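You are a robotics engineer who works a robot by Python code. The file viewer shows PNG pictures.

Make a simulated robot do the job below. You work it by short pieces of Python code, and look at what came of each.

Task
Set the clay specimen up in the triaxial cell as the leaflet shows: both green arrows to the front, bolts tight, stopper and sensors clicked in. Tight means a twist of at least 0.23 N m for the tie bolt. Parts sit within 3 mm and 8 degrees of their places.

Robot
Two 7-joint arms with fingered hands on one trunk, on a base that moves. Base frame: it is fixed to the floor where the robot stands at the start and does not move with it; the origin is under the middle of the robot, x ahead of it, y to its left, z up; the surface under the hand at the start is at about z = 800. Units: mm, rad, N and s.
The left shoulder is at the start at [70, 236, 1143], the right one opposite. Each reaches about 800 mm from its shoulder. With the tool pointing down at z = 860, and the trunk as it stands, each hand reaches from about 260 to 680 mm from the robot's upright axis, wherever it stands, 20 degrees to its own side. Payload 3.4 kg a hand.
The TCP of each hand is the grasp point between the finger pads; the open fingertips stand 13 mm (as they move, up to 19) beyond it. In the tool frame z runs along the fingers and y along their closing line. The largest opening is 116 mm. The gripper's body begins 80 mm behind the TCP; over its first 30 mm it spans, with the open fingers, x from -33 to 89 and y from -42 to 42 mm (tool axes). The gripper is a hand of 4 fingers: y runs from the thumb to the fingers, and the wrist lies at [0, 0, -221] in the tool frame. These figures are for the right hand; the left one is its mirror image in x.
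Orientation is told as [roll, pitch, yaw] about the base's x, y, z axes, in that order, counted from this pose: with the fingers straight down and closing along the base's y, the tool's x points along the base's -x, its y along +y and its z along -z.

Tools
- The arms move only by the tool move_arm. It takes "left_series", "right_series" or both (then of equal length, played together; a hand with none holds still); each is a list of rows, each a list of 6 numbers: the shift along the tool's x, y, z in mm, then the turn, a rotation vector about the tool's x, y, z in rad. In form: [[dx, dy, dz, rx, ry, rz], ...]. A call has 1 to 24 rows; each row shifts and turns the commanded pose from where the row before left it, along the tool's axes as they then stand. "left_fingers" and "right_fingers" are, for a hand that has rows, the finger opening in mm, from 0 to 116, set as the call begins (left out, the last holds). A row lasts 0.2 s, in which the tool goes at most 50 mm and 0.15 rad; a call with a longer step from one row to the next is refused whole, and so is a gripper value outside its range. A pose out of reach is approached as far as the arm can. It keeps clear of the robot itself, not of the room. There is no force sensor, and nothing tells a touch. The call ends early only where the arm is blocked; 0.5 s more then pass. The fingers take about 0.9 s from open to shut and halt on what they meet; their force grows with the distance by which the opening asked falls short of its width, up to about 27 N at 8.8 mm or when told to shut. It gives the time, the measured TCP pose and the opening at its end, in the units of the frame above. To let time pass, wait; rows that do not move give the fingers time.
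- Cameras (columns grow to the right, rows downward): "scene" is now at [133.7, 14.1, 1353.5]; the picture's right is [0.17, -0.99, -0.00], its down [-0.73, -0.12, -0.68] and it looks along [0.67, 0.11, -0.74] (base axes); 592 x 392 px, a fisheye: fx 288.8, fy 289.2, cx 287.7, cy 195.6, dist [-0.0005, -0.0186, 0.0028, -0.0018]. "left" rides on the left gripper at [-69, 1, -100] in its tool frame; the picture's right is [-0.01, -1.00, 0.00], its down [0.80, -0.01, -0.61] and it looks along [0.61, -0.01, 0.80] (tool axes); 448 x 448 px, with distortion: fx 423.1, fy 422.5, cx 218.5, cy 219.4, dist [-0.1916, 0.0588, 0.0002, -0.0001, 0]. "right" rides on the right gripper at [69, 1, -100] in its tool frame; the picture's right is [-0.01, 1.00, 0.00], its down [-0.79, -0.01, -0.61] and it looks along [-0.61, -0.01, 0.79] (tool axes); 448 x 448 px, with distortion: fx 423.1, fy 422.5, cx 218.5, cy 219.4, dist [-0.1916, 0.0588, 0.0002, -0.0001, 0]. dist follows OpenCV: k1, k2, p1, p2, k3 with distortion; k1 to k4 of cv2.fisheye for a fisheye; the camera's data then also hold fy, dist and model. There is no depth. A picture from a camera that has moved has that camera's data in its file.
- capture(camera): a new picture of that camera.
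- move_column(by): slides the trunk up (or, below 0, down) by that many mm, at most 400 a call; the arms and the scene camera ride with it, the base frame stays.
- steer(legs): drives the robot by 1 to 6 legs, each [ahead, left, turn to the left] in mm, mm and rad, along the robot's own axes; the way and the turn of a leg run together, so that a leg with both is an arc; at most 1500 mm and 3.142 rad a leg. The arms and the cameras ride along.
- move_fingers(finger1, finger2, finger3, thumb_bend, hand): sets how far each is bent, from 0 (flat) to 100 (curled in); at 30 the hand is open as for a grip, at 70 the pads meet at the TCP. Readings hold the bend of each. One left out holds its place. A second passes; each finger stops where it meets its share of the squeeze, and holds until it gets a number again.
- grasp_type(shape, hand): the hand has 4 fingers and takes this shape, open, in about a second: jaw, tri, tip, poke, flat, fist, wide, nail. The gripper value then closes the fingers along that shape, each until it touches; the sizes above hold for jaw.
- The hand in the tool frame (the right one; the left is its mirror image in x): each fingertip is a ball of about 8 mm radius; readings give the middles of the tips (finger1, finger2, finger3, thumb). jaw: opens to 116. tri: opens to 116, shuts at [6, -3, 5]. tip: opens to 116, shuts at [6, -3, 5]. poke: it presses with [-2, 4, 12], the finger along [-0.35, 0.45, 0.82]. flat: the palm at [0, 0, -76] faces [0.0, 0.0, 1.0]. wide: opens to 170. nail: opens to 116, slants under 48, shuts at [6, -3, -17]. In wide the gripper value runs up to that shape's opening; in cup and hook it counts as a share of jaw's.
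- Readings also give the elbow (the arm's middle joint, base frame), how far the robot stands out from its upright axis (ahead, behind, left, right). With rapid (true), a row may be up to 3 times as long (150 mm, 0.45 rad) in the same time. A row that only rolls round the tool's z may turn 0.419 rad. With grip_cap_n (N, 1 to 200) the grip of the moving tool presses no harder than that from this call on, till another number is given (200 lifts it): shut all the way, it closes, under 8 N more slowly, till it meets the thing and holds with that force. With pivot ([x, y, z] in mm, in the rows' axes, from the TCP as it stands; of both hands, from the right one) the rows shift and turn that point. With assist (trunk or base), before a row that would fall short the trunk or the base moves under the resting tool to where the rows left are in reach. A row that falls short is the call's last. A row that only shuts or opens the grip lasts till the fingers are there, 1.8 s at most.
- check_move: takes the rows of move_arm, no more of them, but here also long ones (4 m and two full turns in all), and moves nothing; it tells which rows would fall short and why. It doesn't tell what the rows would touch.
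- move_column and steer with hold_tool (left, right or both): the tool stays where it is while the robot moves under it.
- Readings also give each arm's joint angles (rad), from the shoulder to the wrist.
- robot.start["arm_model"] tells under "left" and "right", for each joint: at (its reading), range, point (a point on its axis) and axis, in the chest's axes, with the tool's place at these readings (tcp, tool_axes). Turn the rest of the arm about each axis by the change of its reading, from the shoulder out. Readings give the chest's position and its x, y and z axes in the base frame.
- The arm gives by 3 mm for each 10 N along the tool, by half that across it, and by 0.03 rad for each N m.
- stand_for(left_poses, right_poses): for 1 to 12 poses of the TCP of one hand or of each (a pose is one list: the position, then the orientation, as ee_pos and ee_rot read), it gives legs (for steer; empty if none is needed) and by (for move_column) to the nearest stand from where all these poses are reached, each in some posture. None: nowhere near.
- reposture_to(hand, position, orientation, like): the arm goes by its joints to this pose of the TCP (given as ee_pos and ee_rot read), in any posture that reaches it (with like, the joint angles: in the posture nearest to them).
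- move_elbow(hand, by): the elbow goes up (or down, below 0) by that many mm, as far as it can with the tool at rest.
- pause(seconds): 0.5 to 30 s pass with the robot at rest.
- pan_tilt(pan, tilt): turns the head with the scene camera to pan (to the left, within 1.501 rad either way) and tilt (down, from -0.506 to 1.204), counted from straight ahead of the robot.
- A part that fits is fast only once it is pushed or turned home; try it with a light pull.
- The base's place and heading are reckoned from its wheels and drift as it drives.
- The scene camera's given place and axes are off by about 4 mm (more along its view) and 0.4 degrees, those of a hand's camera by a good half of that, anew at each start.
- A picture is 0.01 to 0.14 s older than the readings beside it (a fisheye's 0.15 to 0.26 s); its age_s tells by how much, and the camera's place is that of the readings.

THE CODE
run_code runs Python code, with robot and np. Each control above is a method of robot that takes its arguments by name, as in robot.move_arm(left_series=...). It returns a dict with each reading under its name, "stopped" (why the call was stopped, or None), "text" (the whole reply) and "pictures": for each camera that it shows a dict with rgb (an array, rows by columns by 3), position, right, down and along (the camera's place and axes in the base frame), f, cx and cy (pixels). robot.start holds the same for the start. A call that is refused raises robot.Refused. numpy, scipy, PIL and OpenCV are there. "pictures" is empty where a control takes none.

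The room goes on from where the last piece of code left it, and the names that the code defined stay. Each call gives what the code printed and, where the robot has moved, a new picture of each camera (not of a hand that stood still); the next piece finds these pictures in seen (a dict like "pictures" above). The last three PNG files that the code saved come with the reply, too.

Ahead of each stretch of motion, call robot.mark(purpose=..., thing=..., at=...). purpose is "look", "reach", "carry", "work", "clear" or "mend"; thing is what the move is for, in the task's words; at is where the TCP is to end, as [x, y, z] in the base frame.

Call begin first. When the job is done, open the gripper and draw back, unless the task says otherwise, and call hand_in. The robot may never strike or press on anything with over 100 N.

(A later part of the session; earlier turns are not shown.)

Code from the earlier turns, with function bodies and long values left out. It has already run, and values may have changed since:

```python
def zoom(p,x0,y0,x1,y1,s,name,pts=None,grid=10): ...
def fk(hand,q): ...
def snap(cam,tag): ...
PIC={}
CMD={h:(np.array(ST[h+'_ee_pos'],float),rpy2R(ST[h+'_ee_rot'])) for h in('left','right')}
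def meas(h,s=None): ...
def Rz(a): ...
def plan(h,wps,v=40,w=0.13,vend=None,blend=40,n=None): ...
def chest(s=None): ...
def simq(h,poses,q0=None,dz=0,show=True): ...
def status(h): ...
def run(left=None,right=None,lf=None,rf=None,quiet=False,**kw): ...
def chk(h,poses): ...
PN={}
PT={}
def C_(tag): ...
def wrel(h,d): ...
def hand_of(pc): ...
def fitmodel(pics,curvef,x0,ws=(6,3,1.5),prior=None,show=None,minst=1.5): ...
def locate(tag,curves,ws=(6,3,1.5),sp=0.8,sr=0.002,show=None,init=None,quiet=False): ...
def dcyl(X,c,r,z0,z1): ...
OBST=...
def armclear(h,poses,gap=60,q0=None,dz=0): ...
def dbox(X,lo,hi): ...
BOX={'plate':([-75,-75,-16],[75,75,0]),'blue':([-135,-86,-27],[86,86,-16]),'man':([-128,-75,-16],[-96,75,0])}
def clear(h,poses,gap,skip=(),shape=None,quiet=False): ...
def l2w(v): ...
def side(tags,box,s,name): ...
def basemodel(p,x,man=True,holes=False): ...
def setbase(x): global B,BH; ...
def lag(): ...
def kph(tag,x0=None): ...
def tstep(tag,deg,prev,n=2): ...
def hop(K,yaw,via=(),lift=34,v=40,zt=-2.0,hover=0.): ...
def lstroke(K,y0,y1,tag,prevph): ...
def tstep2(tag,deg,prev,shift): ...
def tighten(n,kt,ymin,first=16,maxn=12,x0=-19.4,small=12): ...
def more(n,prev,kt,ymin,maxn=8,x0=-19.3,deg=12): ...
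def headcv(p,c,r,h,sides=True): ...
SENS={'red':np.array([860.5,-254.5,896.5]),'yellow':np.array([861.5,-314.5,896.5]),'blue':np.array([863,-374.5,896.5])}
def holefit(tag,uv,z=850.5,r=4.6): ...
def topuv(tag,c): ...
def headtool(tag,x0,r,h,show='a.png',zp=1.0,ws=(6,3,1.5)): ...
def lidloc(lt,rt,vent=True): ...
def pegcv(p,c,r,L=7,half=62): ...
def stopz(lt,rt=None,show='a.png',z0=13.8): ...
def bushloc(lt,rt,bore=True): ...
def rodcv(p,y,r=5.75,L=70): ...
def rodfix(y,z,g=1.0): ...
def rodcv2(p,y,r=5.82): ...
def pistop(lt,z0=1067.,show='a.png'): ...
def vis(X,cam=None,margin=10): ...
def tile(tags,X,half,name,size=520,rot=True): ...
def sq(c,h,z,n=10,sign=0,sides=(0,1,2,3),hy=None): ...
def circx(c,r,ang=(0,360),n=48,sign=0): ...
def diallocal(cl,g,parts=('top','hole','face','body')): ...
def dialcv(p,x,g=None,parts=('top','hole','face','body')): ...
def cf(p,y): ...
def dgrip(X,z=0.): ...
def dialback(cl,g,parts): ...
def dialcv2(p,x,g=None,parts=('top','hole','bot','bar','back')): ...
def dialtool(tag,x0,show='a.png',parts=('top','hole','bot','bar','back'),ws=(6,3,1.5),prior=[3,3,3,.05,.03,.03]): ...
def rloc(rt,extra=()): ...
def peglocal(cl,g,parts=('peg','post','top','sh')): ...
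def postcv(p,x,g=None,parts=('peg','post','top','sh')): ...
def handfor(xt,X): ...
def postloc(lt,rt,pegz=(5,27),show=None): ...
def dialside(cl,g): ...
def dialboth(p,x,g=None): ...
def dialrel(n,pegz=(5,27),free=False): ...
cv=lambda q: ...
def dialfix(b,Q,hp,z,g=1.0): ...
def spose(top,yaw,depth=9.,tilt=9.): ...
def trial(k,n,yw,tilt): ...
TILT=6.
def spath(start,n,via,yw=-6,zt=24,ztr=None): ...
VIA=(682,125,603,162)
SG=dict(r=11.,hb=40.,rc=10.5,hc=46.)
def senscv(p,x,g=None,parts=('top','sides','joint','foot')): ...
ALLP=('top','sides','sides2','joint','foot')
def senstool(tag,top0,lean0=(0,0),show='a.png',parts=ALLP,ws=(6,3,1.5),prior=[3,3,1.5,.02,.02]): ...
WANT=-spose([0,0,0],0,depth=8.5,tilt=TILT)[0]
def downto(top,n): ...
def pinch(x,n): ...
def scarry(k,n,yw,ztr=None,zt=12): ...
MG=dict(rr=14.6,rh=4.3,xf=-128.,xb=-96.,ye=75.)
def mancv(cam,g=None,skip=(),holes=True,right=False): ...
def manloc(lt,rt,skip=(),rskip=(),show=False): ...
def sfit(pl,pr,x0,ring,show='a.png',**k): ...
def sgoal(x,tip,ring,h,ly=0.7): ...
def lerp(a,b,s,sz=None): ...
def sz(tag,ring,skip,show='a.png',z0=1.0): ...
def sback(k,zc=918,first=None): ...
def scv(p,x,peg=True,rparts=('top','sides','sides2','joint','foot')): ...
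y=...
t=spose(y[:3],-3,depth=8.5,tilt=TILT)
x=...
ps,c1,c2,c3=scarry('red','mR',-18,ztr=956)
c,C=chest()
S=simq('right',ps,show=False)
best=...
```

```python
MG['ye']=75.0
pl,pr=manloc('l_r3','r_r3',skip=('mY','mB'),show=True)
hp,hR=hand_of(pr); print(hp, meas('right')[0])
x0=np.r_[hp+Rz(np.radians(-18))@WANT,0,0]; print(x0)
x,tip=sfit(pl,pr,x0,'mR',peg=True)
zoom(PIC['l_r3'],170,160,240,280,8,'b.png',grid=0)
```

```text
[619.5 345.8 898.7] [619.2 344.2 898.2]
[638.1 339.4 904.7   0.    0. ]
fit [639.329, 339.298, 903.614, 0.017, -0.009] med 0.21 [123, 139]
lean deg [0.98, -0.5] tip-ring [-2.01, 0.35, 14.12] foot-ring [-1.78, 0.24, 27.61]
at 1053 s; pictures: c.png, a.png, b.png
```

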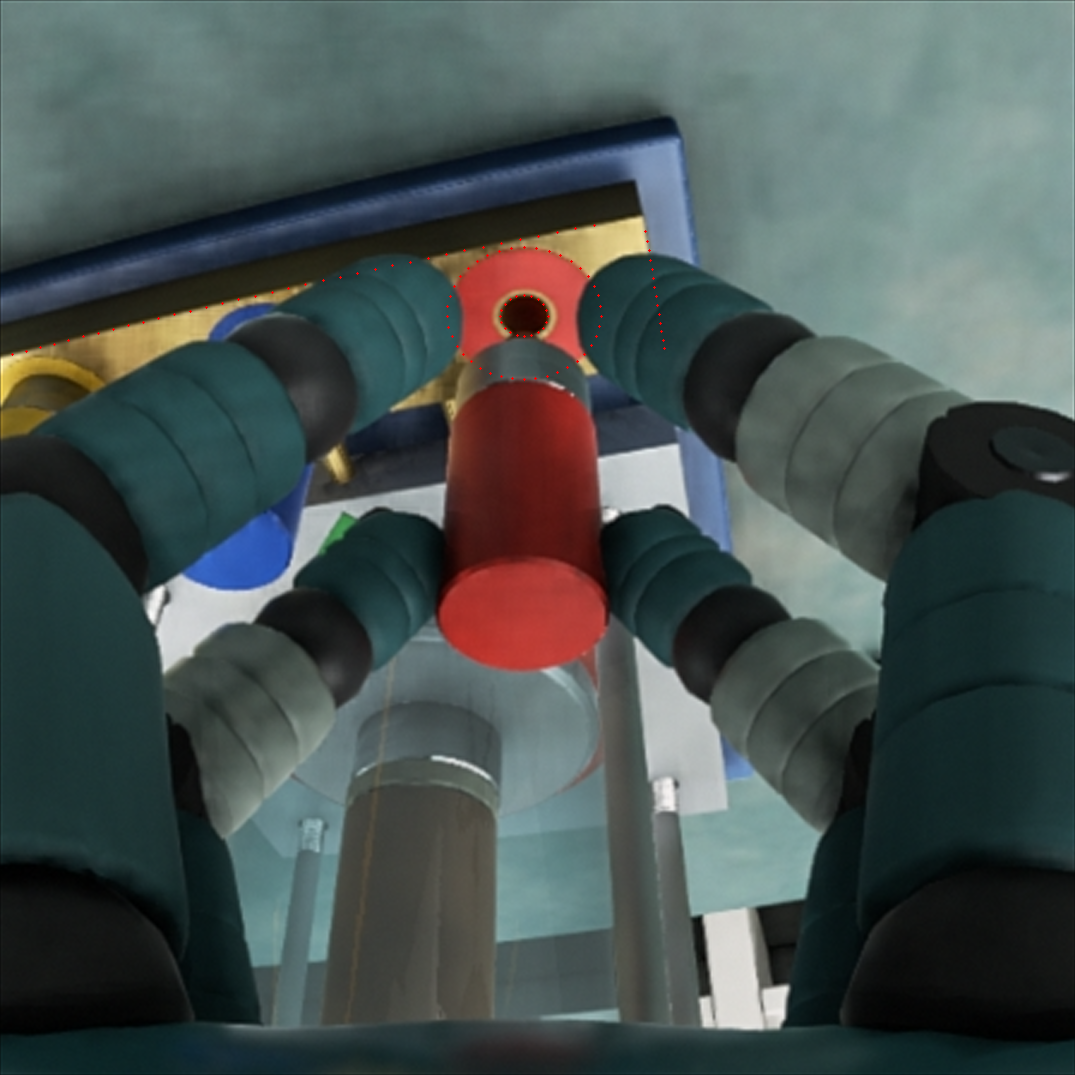

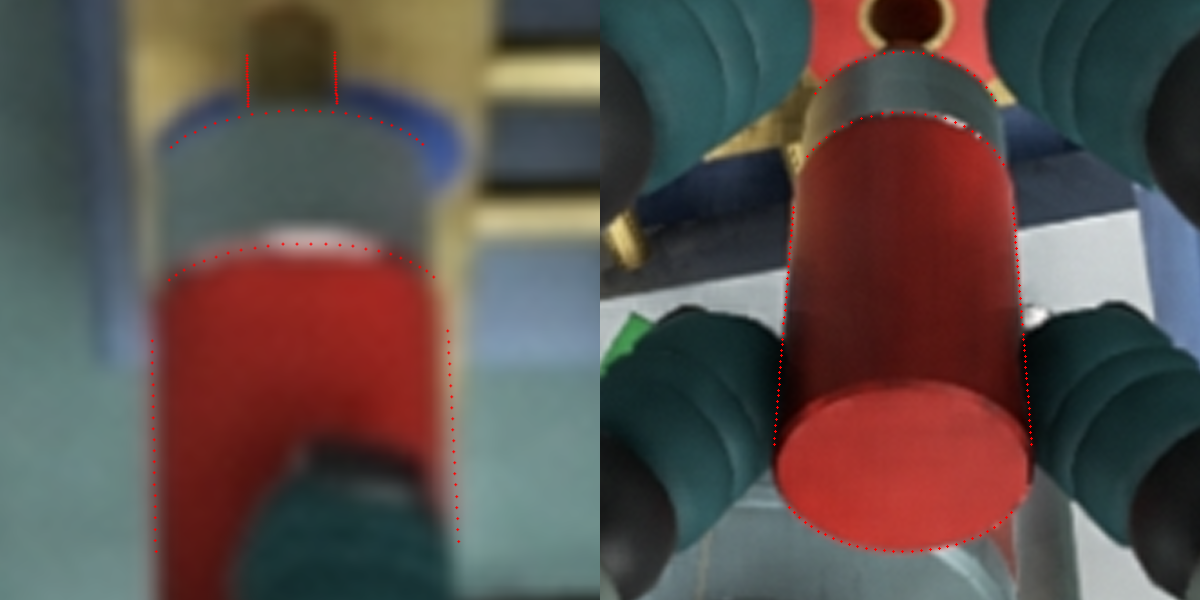

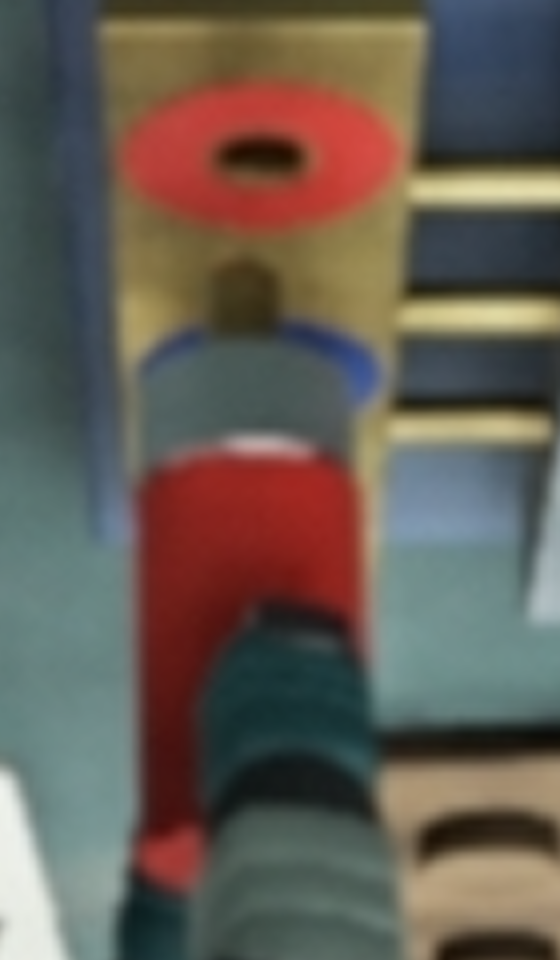

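```python
x_=x.copy(); x_[3]*=0.6; x_[4]*=0.5; tip_=tip+[0.5,-0.2,0]
t=sgoal(x_,tip_,'mR',3.5); p0=CMD['right']
ps=[lerp(p0,t,0.5,0.3),lerp(p0,t,1,0.7),t]
clear('right',ps,18,skip=('s_red',))
robot.mark(purpose='carry',thing='red sensor',at=[float(v) for v in t[0]])
run(right=ps)
snap('left','l_r4'); snap('right','r_r4')
pl,pr=manloc('l_r4','r_r4',skip=('mY','mB'))
x,tip=sfit(pl,pr,np.r_[PT['mR']+[0,0,3.5+13.5+SG['hc']],0,0],'mR')
zoom(PIC['l_r4'],170,160,240,280,8,'b.png',grid=0)
zoom(PIC['r_r4'],170,100,270,200,9,'c.png',grid=0)
```

```text
clearance {'kFL': (21, 0), 's_blue': (15, 2), 'man': (47, 2), 'lid': (16, 0)}
right t 1054.3 pos [620.2 344.4 888.3] rpy [0.0, -0.116, -0.306] off [-2.4 -1.5  1.1] [-0.0, -0.0, 0.008] gap 12.5 
   q [1.075, -0.295, -1.854, 1.436, 1.012, -1.457, 0.581] elbow [648.6, 56.0, 1173.3] chest [360.0, 191.6, 1301.0] 
   tips [[17.9, 15.4, 4.9], [-19.3, 17.1, 5.1], [-19.0, -16.8, 4.3], [19.2, -14.5, 5.4]] [66.0, 64.0, 64.0, 66.0] 
fit [639.096, 338.522, 892.897, -0.008, 0.013] med 0.36 [127, 49]
lean deg [-0.45, 0.76] tip-ring [-0.68, -1.8, 3.4] foot-ring [-0.78, -1.62, 16.89]
at 1054 s; pictures: scene, right, a.png, b.png, c.png
```

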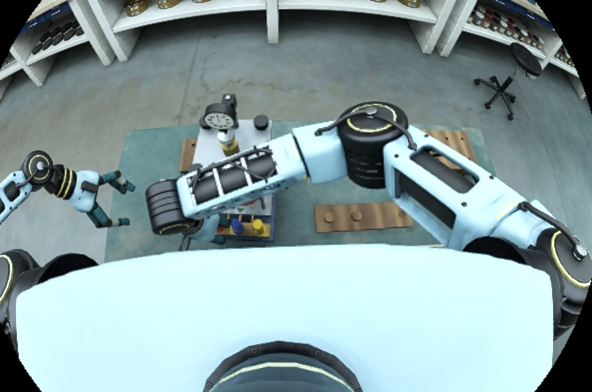

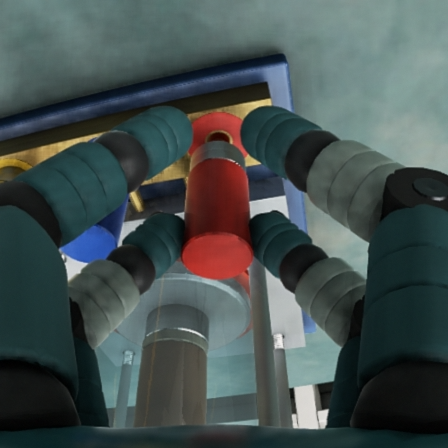

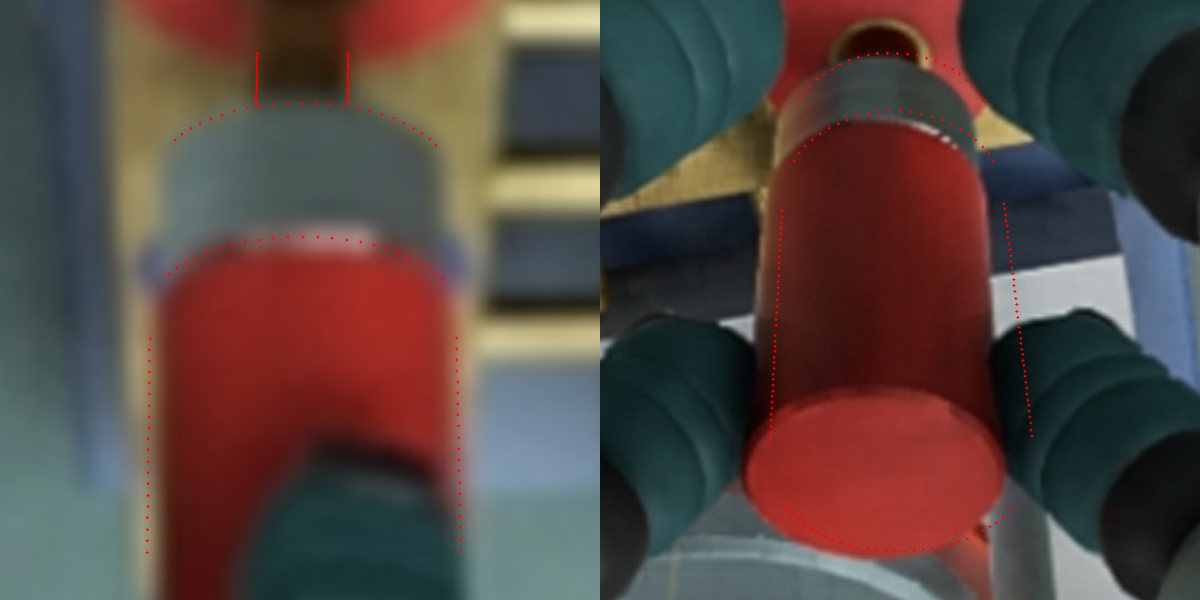

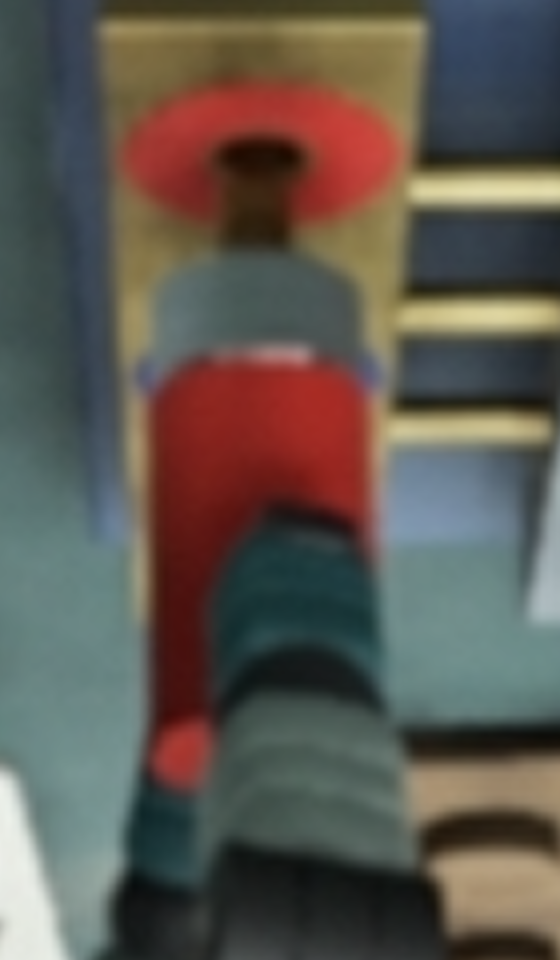

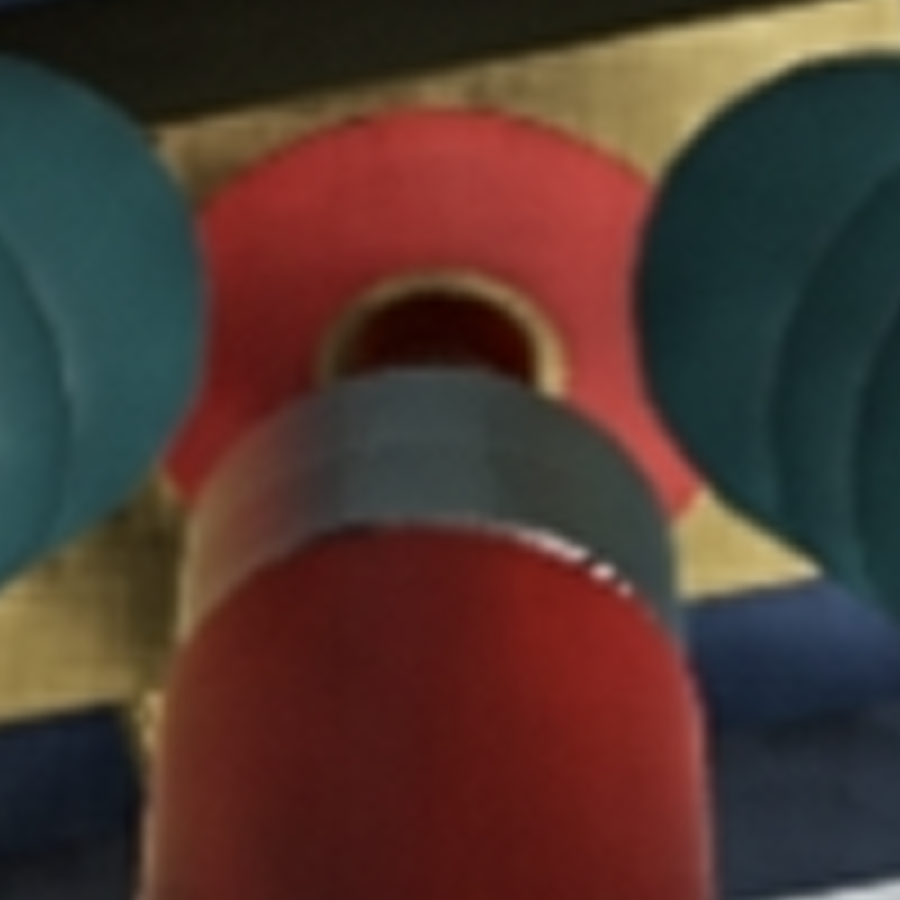

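```python
print(PN['r_r3'],PN['r_r4'])
cr=C_('r_r4')['position']
pr=locate('r_r4',mancv(cr,skip=('mY','mB'),right=True),ws=(4,2,1.5),sp=2.0,init=PN['r_r3'].copy(),show='c.png')
hp,hR=hand_of(pr); print(hp, meas('right')[0])
hp3,hR3=hand_of(C_('r_r3')); top3=np.array([639.329,339.298,903.614]); top=hp+hR@hR3.T@(top3-hp3); print(top)
x,tip=sfit(pl,pr,np.r_[top,0.005,-0.005],'mR')
```

```text
[ 1.   2.   0.5  0.  -0.   0. ] [ 1.1  0.5 -0.5  0.  -0.  -0. ]
r_r4 located: pn [0.52, 3.39, 1.04] [ 0.5 -0.2  0.2] inliers 47 / 54 rms 0.25
[619.9 345.2 888.9] [620.2 344.4 888.3]
[639.7 338.7 894. ]
fit [640.219, 338.157, 893.498, 0.012, -0.018] med 0.36 [126, 132]
lean deg [0.69, -1.03] tip-ring [-0.8, -0.2, 4.01] foot-ring [-0.64, -0.45, 17.5]
at 1054 s; pictures: c.png, a.png
```

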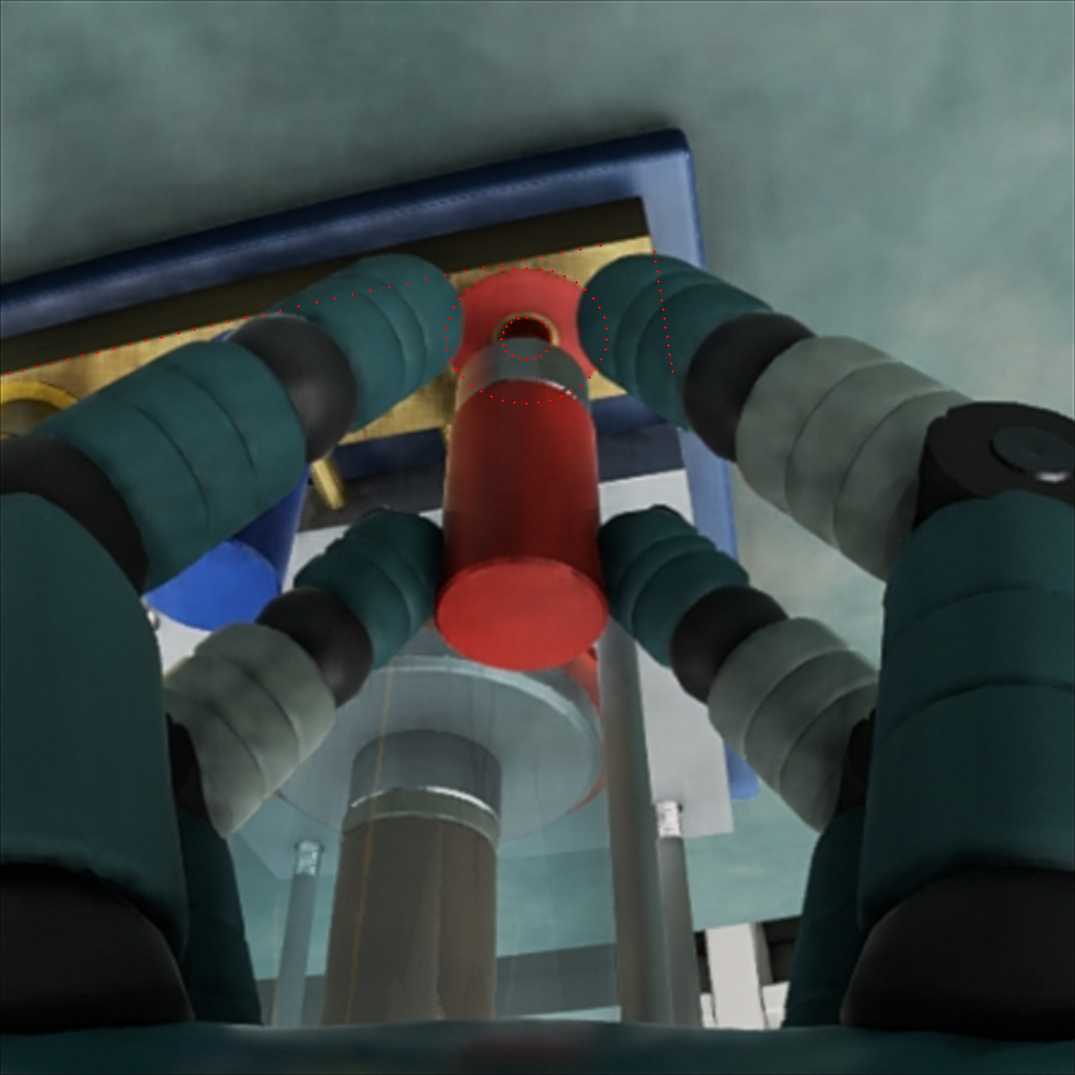

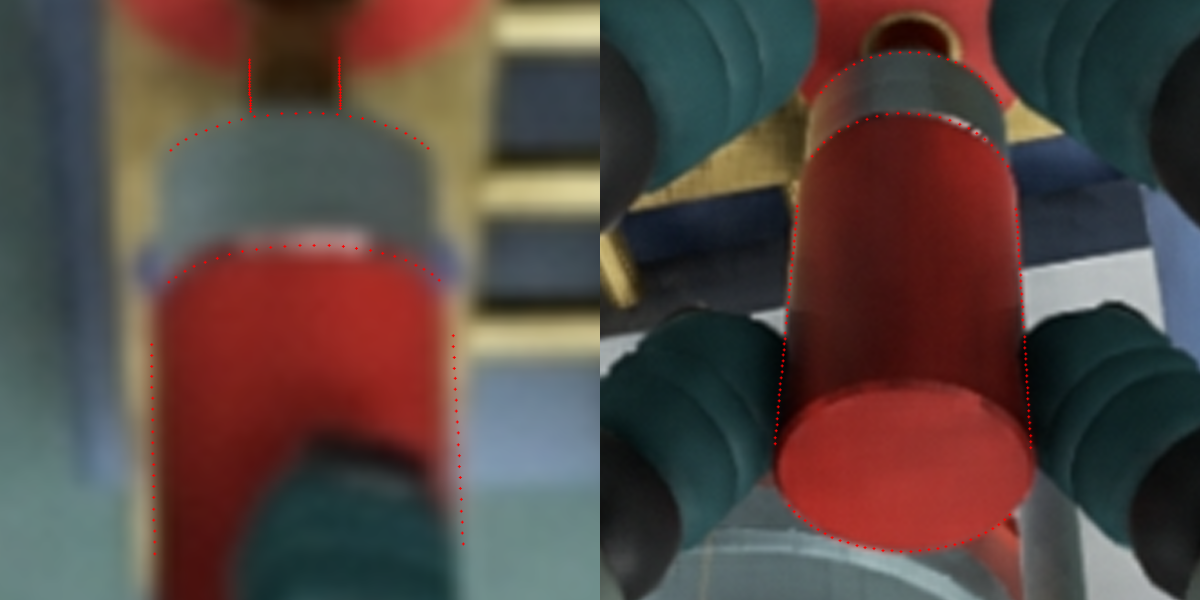

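```python
d=np.array([0.6,0.4,0])
ps=[wrel('right',d+[0,0,-z]) for z in (1.5,4,7,10,13)]
robot.mark(purpose='carry',thing='red sensor',at=[float(v) for v in ps[-1][0]])
run(right=ps)
snap('left','l_r5'); snap('right','r_r5')
sz('l_r5','mR',('mY','mB','mR'),show=None,z0=4)
side(['l_r4','l_r5'],(170,160,240,280),8,'b.png')
```

```text
right t 1055.8 pos [621.5 345.3 874.9] rpy [0.0, -0.116, -0.306] off [-1.7 -1.   0.7] [-0.0, -0.0, 0.008] gap 12.4 
   q [1.07, -0.309, -1.887, 1.396, 1.018, -1.417, 0.578] elbow [645.1, 59.9, 1170.0] chest [360.0, 191.6, 1300.7] 
   tips [[17.9, 15.4, 4.9], [-19.3, 17.1, 5.1], [-19.4, -14.7, 4.8], [19.2, -14.5, 5.4]] [66.0, 64.0, 64.0, 66.0] 
l_r5 collar above ring by foot/joint [4.2 4.6]
at 1056 s; pictures: scene, right, b.png
```

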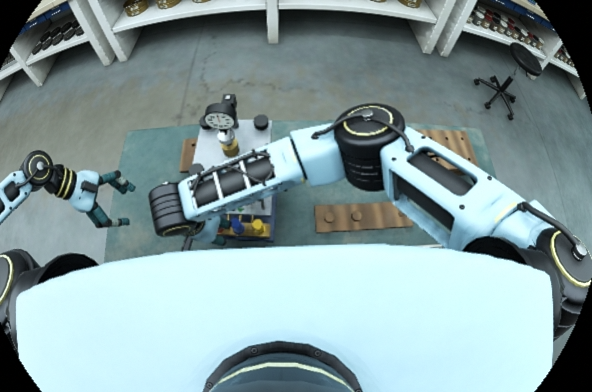

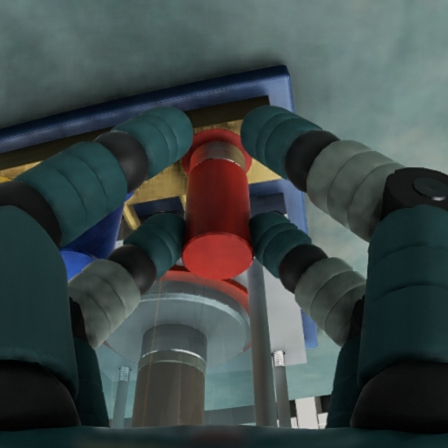

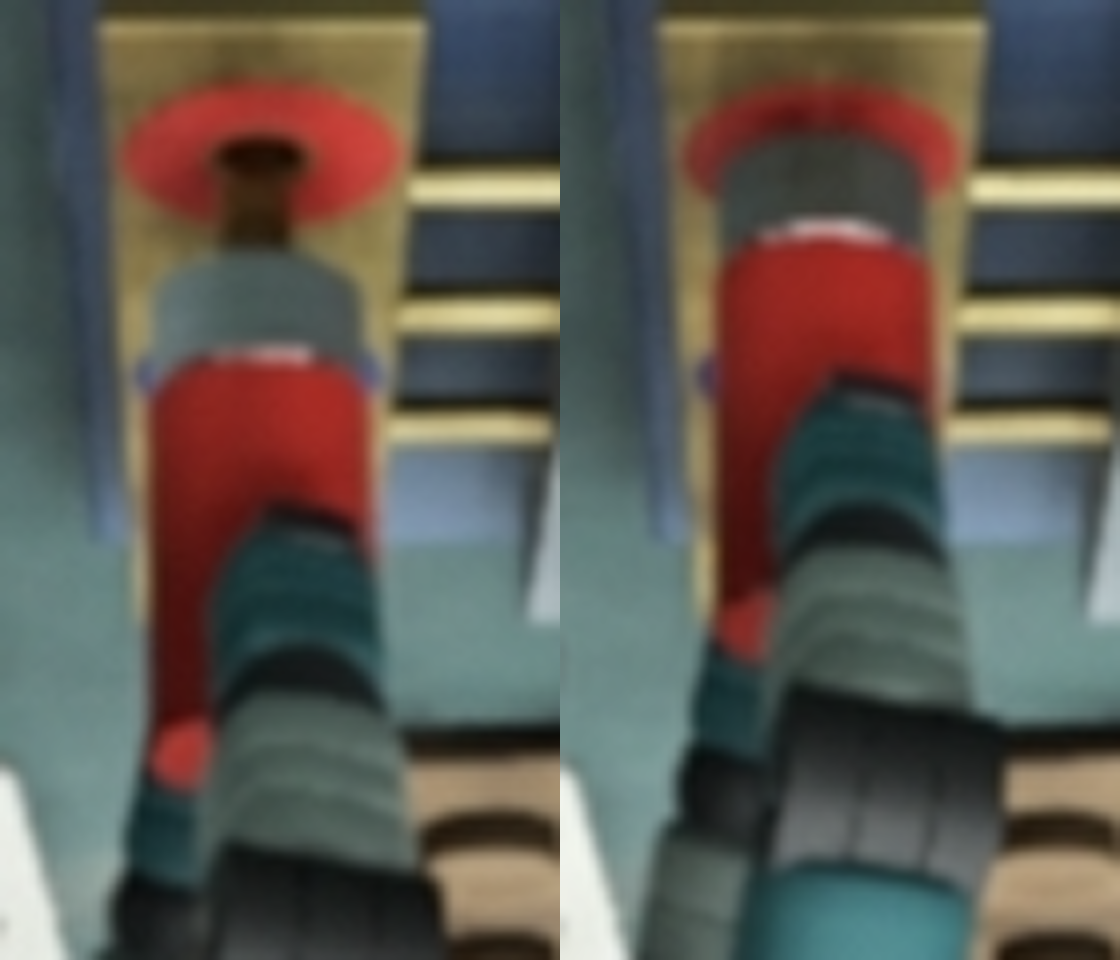

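```python
ps=[wrel('right',[0,0,-z]) for z in (2,4,6,8,10,12,12)]
robot.mark(purpose='work',thing='red sensor',at=[float(v) for v in CMD['right'][0]+[0,0,-4]])
run(right=[CMD['right']],rf=0,grip_cap_n=200,quiet=True)
run(right=ps)
snap('left','l_r6'); snap('right','r_r6')
sz('l_r6','mR',('mY','mB','mR'),show='a.png')
side(['l_r5','l_r6'],(170,160,240,280),8,'b.png')
```

```text
right t 1058.9 pos [620.9 345.  870.9] rpy [0.005, -0.126, -0.303] off [-2.3 -1.3  8.7] [0.001, -0.012, 0.012] gap 3.0 
   q [1.058, -0.319, -1.899, 1.374, 1.004, -1.41, 0.576] elbow [641.5, 63.4, 1171.3] chest [359.3, 189.3, 1301.7] 
   tips [[19.7, 5.7, 4.0], [-18.7, 15.7, 4.6], [-19.4, -14.7, 4.8], [18.6, -3.2, 3.2]] [71.0, 65.0, 64.0, 71.0] 
l_r6 collar above ring by foot/joint [2.2 2.1]
at 1059 s; pictures: scene, right, a.png, b.png
```

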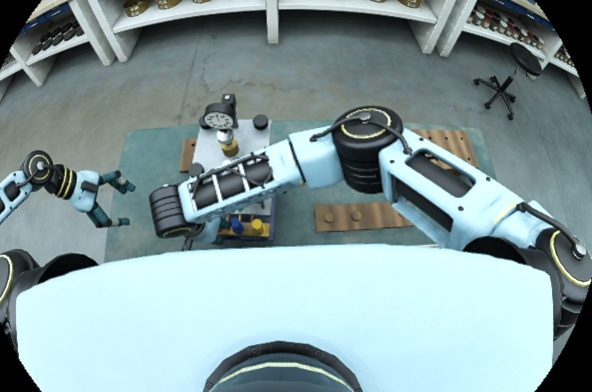

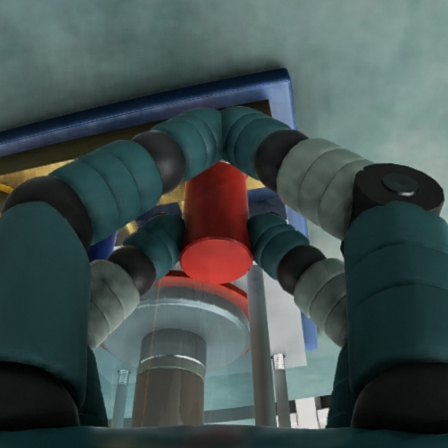

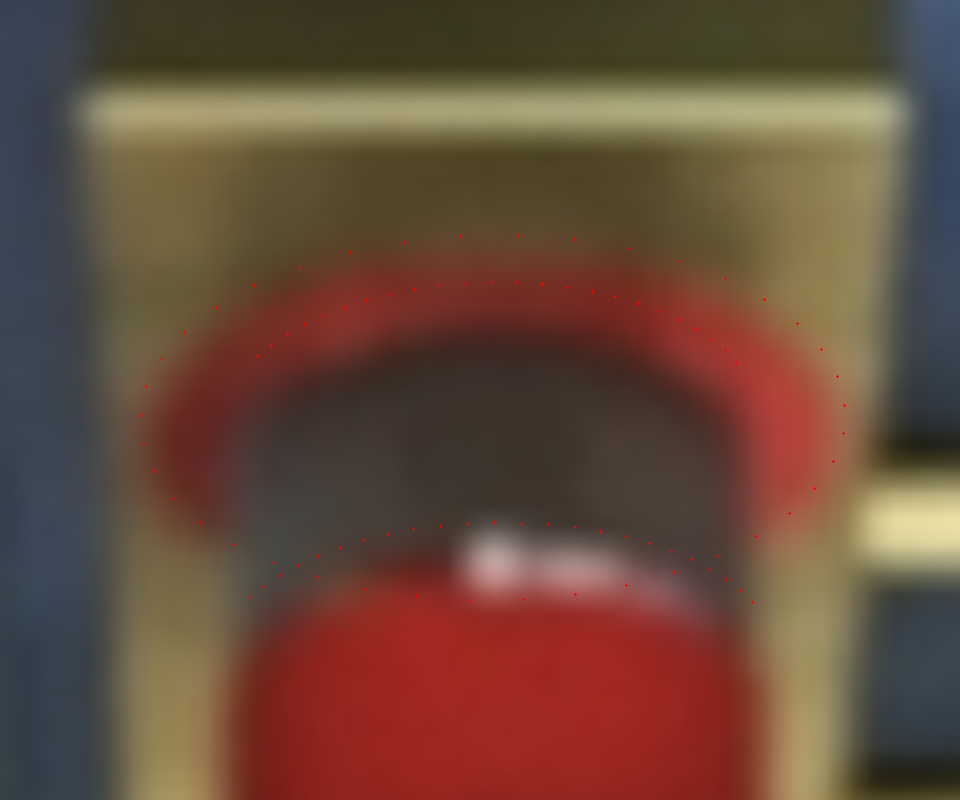

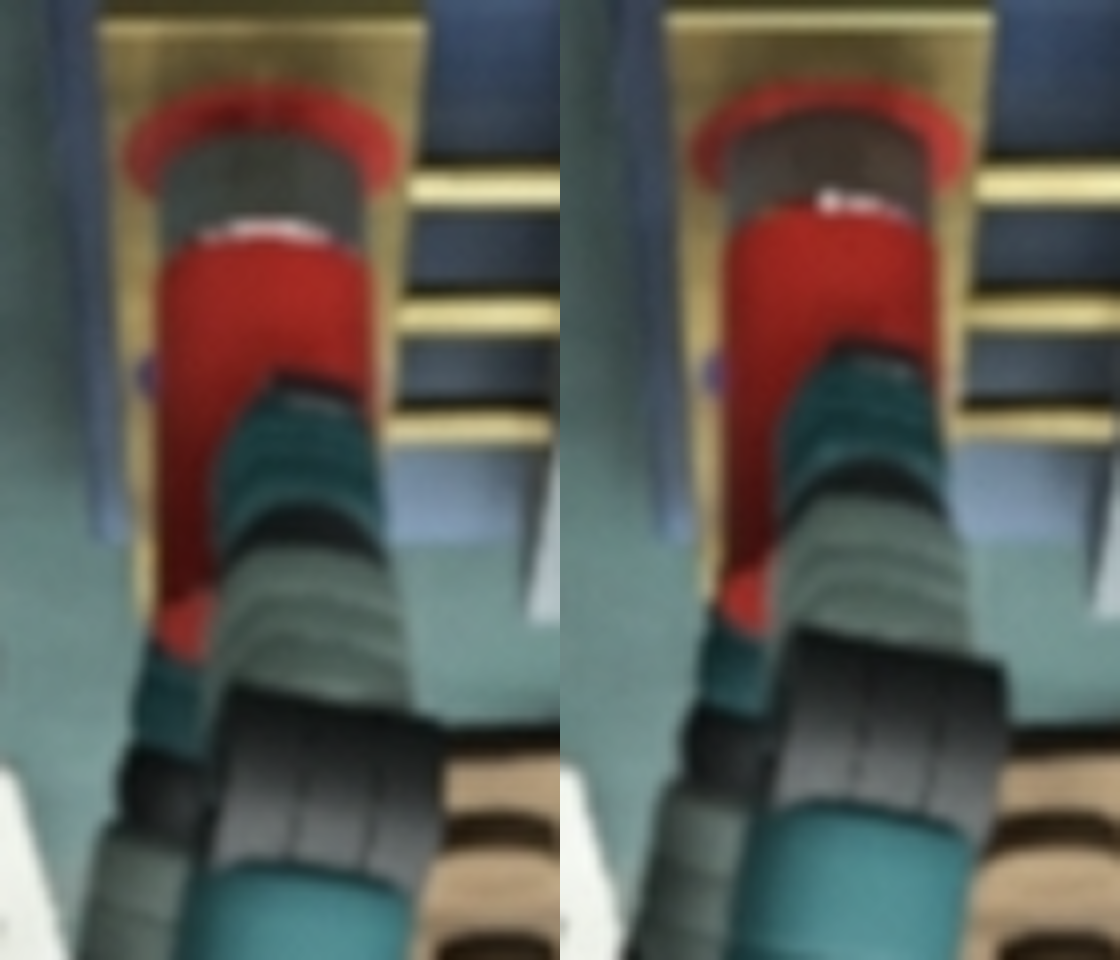

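```python
robot.mark(purpose='work',thing='red sensor',at=[float(v) for v in CMD['right'][0]+[0,0,15]])
run(right=[wrel('right',[0,0,z]) for z in (3,6,8.5)],quiet=True)
run(right=[CMD['right']],rf=13,grip_cap_n=5)
snap('left','l_r7'); snap('right','r_r7')
run(right=[wrel('right',[0,0,z]) for z in (2,4,6.5)])
snap('left','l_r8'); snap('right','r_r8')
sz('l_r7','mR',('mY','mB','mR'),show=None); sz('l_r8','mR',('mY','mB','mR'),show=None)
side(['l_r6','l_r7','l_r8'],(175,160,235,280),8,'b.png')
side(['r_r7','r_r8'],(130,80,330,300),4,'a.png')
```

```text
right t 1061.0 pos [621.6 346.  872.8] rpy [0.0, -0.119, -0.303] off [-1.6 -0.3  2.1] [-0.001, -0.003, 0.011] gap 14.8 
   q [1.061, -0.311, -1.89, 1.388, 1.011, -1.414, 0.576] elbow [641.2, 57.6, 1171.4] chest [361.4, 190.9, 1300.9] 
   tips [[19.0, 14.7, 4.9], [-19.8, 17.0, 4.7], [-18.7, -18.7, 6.2], [19.3, -14.8, 3.9]] [66.0, 63.0, 63.0, 65.0] 
right t 1062.3 pos [620.6 346.4 875.8] rpy [-0.002, -0.112, -0.305] off [-2.6  0.1 -1.4] [-0.001, 0.004, 0.009] gap 14.4 
   q [1.066, -0.305, -1.881, 1.401, 1.016, -1.421, 0.576] elbow [643.3, 57.7, 1173.3] chest [361.4, 191.8, 1301.3] 
   tips [[19.0, 14.7, 4.9], [-19.8, 17.0, 4.7], [-18.3, -16.7, 5.5], [19.3, -14.8, 3.9]] [66.0, 64.0, 64.0, 65.0] 
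l_r7 collar above ring by foot/joint [2.3 2.3]
l_r8 collar above ring by foot/joint [2.  0.5]
at 1062 s; pictures: scene, right, b.png, a.png
```

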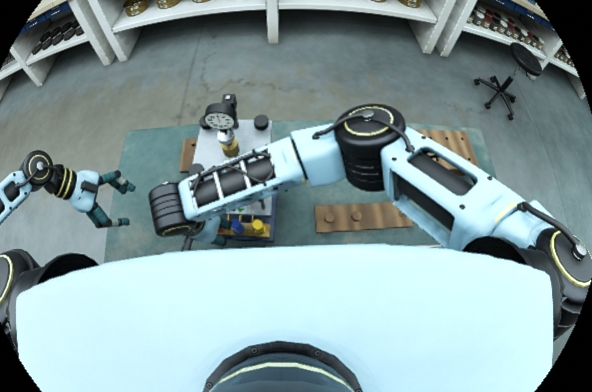

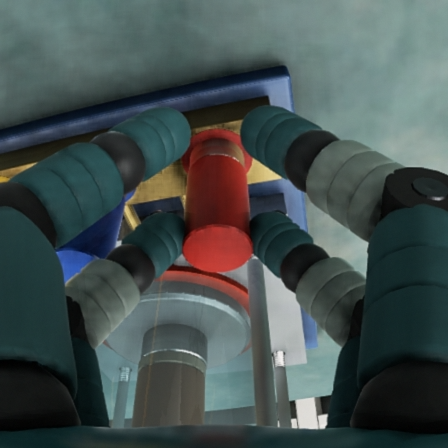

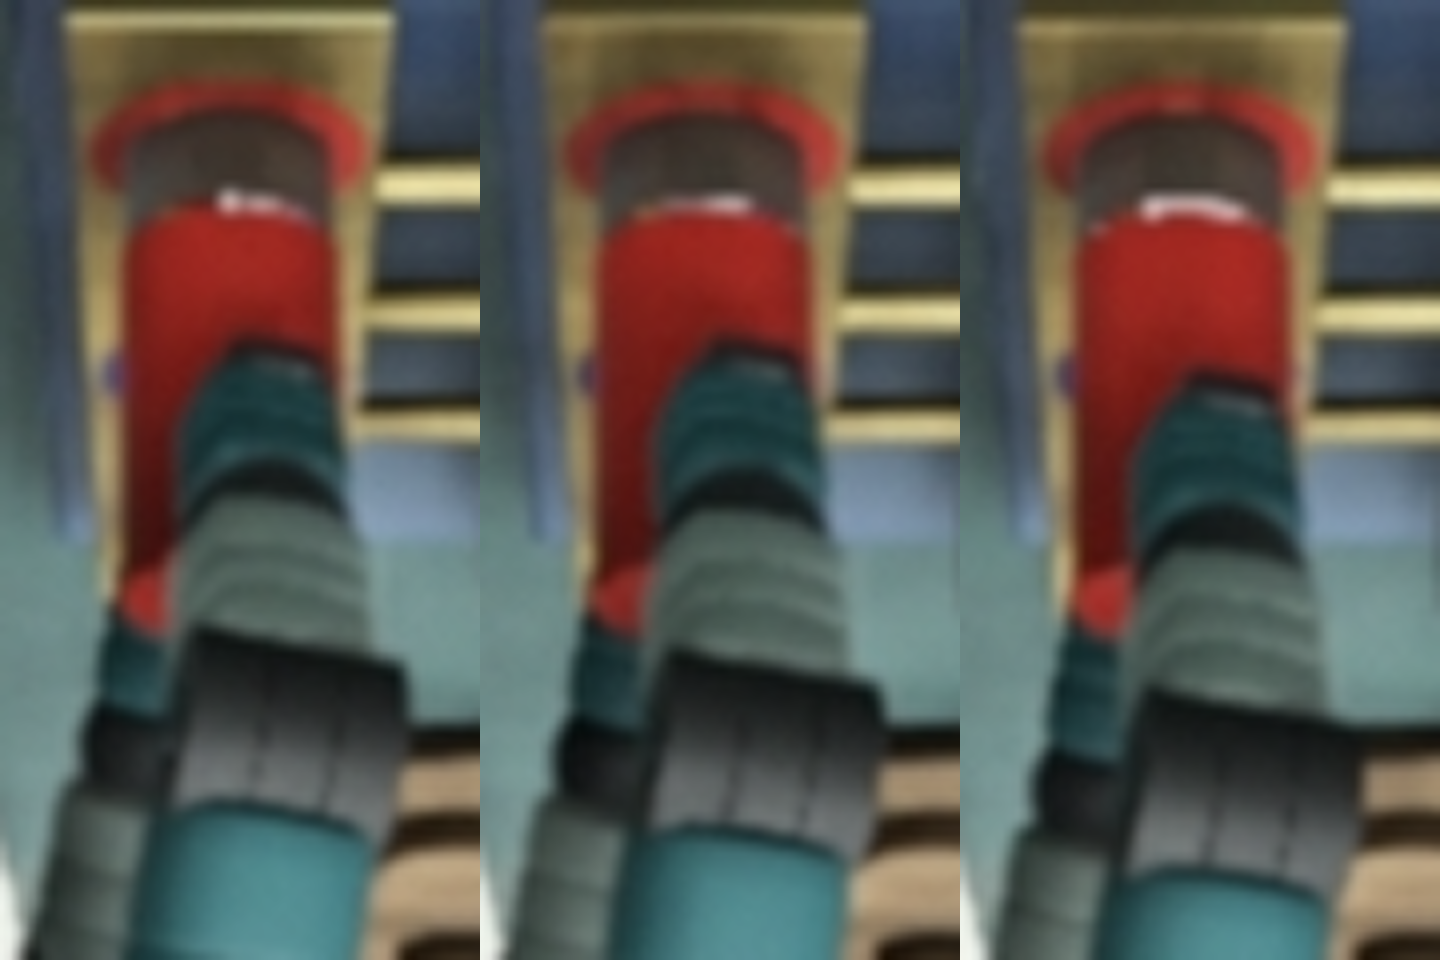

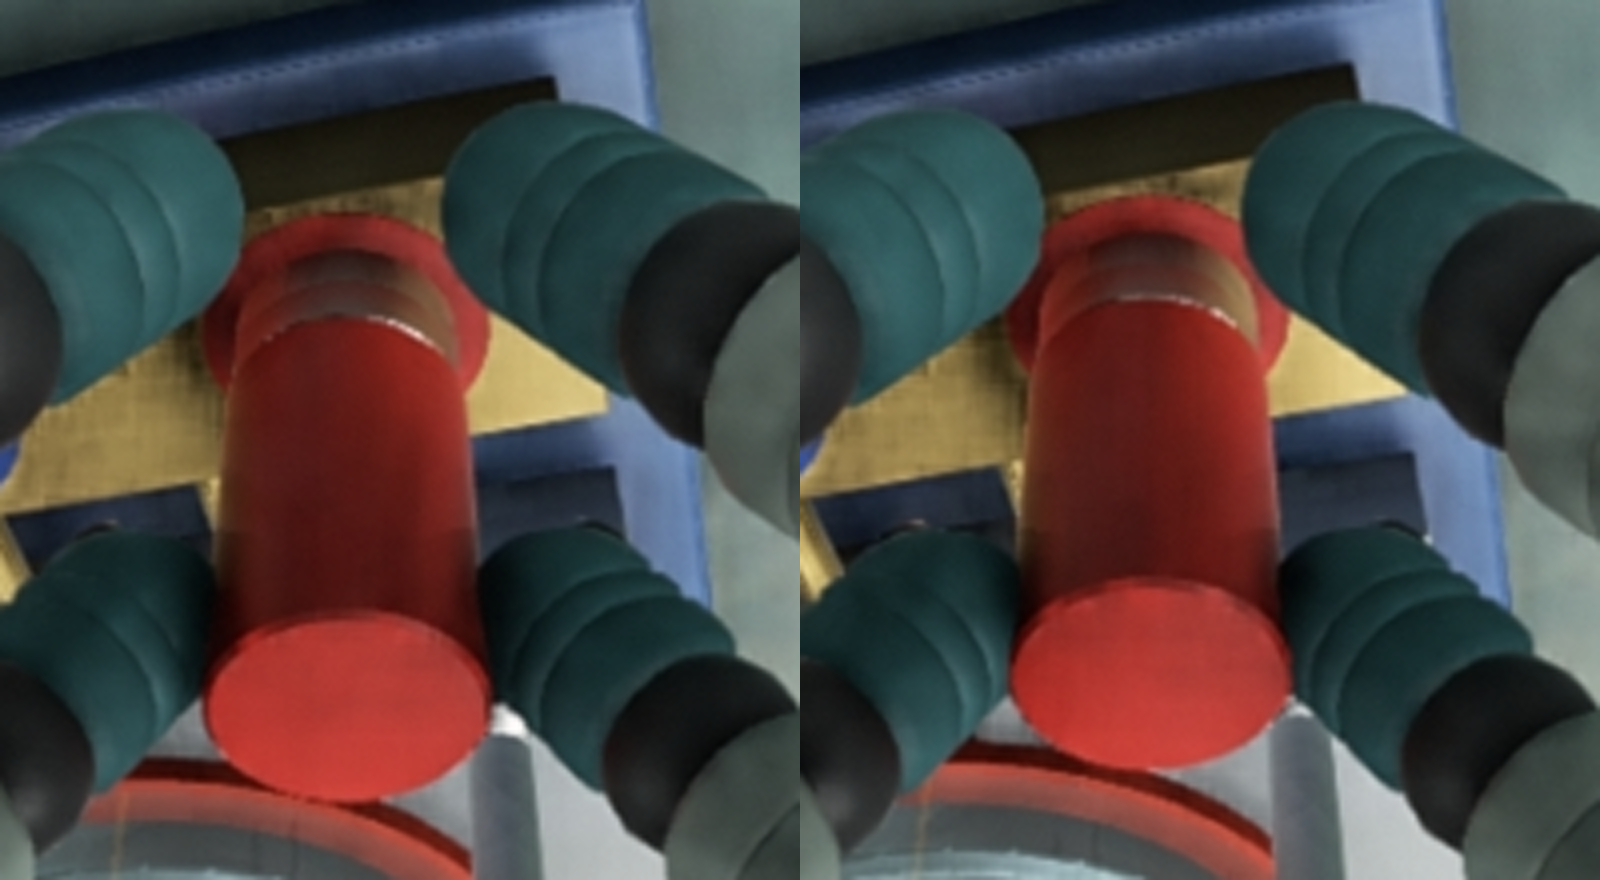

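```python
OBST['s_red']=(PT['mR'][:2].copy(),11.5,826,877)
R0=CMD['right'][1]; R6=spose([0,0,0],-6,tilt=TILT)[1]
lift=[wrel('right',[0,0,z]) for z in (5,14,26)]
W=[(lift[-1][0]+[-5,-16,16],R0),(np.array([608,240,921]),spose([0,0,0],-10,tilt=TILT)[1]),(np.array([VIA[2]+2,VIA[3]+2,921]),R6),(np.array([VIA[0],VIA[1],924]),R6),(np.array([722,-10,955]),R6)]
keep=CMD['right']; CMD['right']=lift[-1]; ps=plan('right',W,v=42,blend=14); CMD['right']=keep; ps=lift+ps
fine=[(ps[i][0]*(1-s)+ps[i+1][0]*s,ps[i][1]) for i in range(len(ps)-1) for s in (0,.33,.66)]+ps[-1:]
c=clear('right',fine[7:],32); lc=armclear('right',fine,32); chk('right',ps); print(len(ps))
if min(v[0] for v in c.values())>=12 and lc>=20:
    robot.mark(purpose='clear',thing='red sensor',at=[float(v) for v in ps[-1][0]])
    run(right=[CMD['right']],rf=27,quiet=True)
    run(right=ps[:3],quiet=True)
    run(right=ps[3:],rf=32)
    snap('left','l_end'); snap('right','r_end'); snap('scene','s_end')
    zoom(PIC['l_end'],0,0,448,448,2.4,'a.png',grid=0); zoom(PIC['s_end'],160,80,320,260,6,'b.png',grid=0)
print([k for k in PIC if 'leaf' in k.lower() or 'lf' in k.lower()])
```

```text
clearance {'tube': (49, 4), 'kFL': (22, 0), 'kFR': (21, 9), 's_red': (20, 0), 's_yellow': (32, 6), 's_blue': (21, 0), 'stopper': (46, 5), 'lid': (17, 0)}
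right leaflet clearance (29, 'hand', 21) max ik err 0.0 end q [1.52, 1.04, -1.98, 2.24, 1.15, -1.22, -0.17] elbow [ 585. -269. 1283.]
check: every row is in reach
right fingertips at the last pose, as now bent (base frame): [[705.0, 6.0, 948.0], [743.0, 4.0, 952.0], [739.0, -30.0, 951.0], [702.0, -24.0, 949.0]]
15
right t 1067.7 pos [722.4 -11.8 956.4] rpy [0.003, -0.106, -0.098] off [ 0.4 -1.8  1.4] [0.003, -0.002, 0.007] gap 32.3 
   q [1.52, 1.051, -1.972, 2.257, 1.147, -1.223, -0.18] elbow [584.1, -273.3, 1282.8] chest [359.7, 189.6, 1299.9] 
   tips [[19.5, 24.7, 4.6], [-18.9, 23.9, 4.5], [-19.0, -23.7, 3.6], [19.1, -23.2, 3.9]] [59.0, 59.0, 59.0, 59.0] 
[]
at 1068 s; pictures: scene, right, a.png, b.png
```

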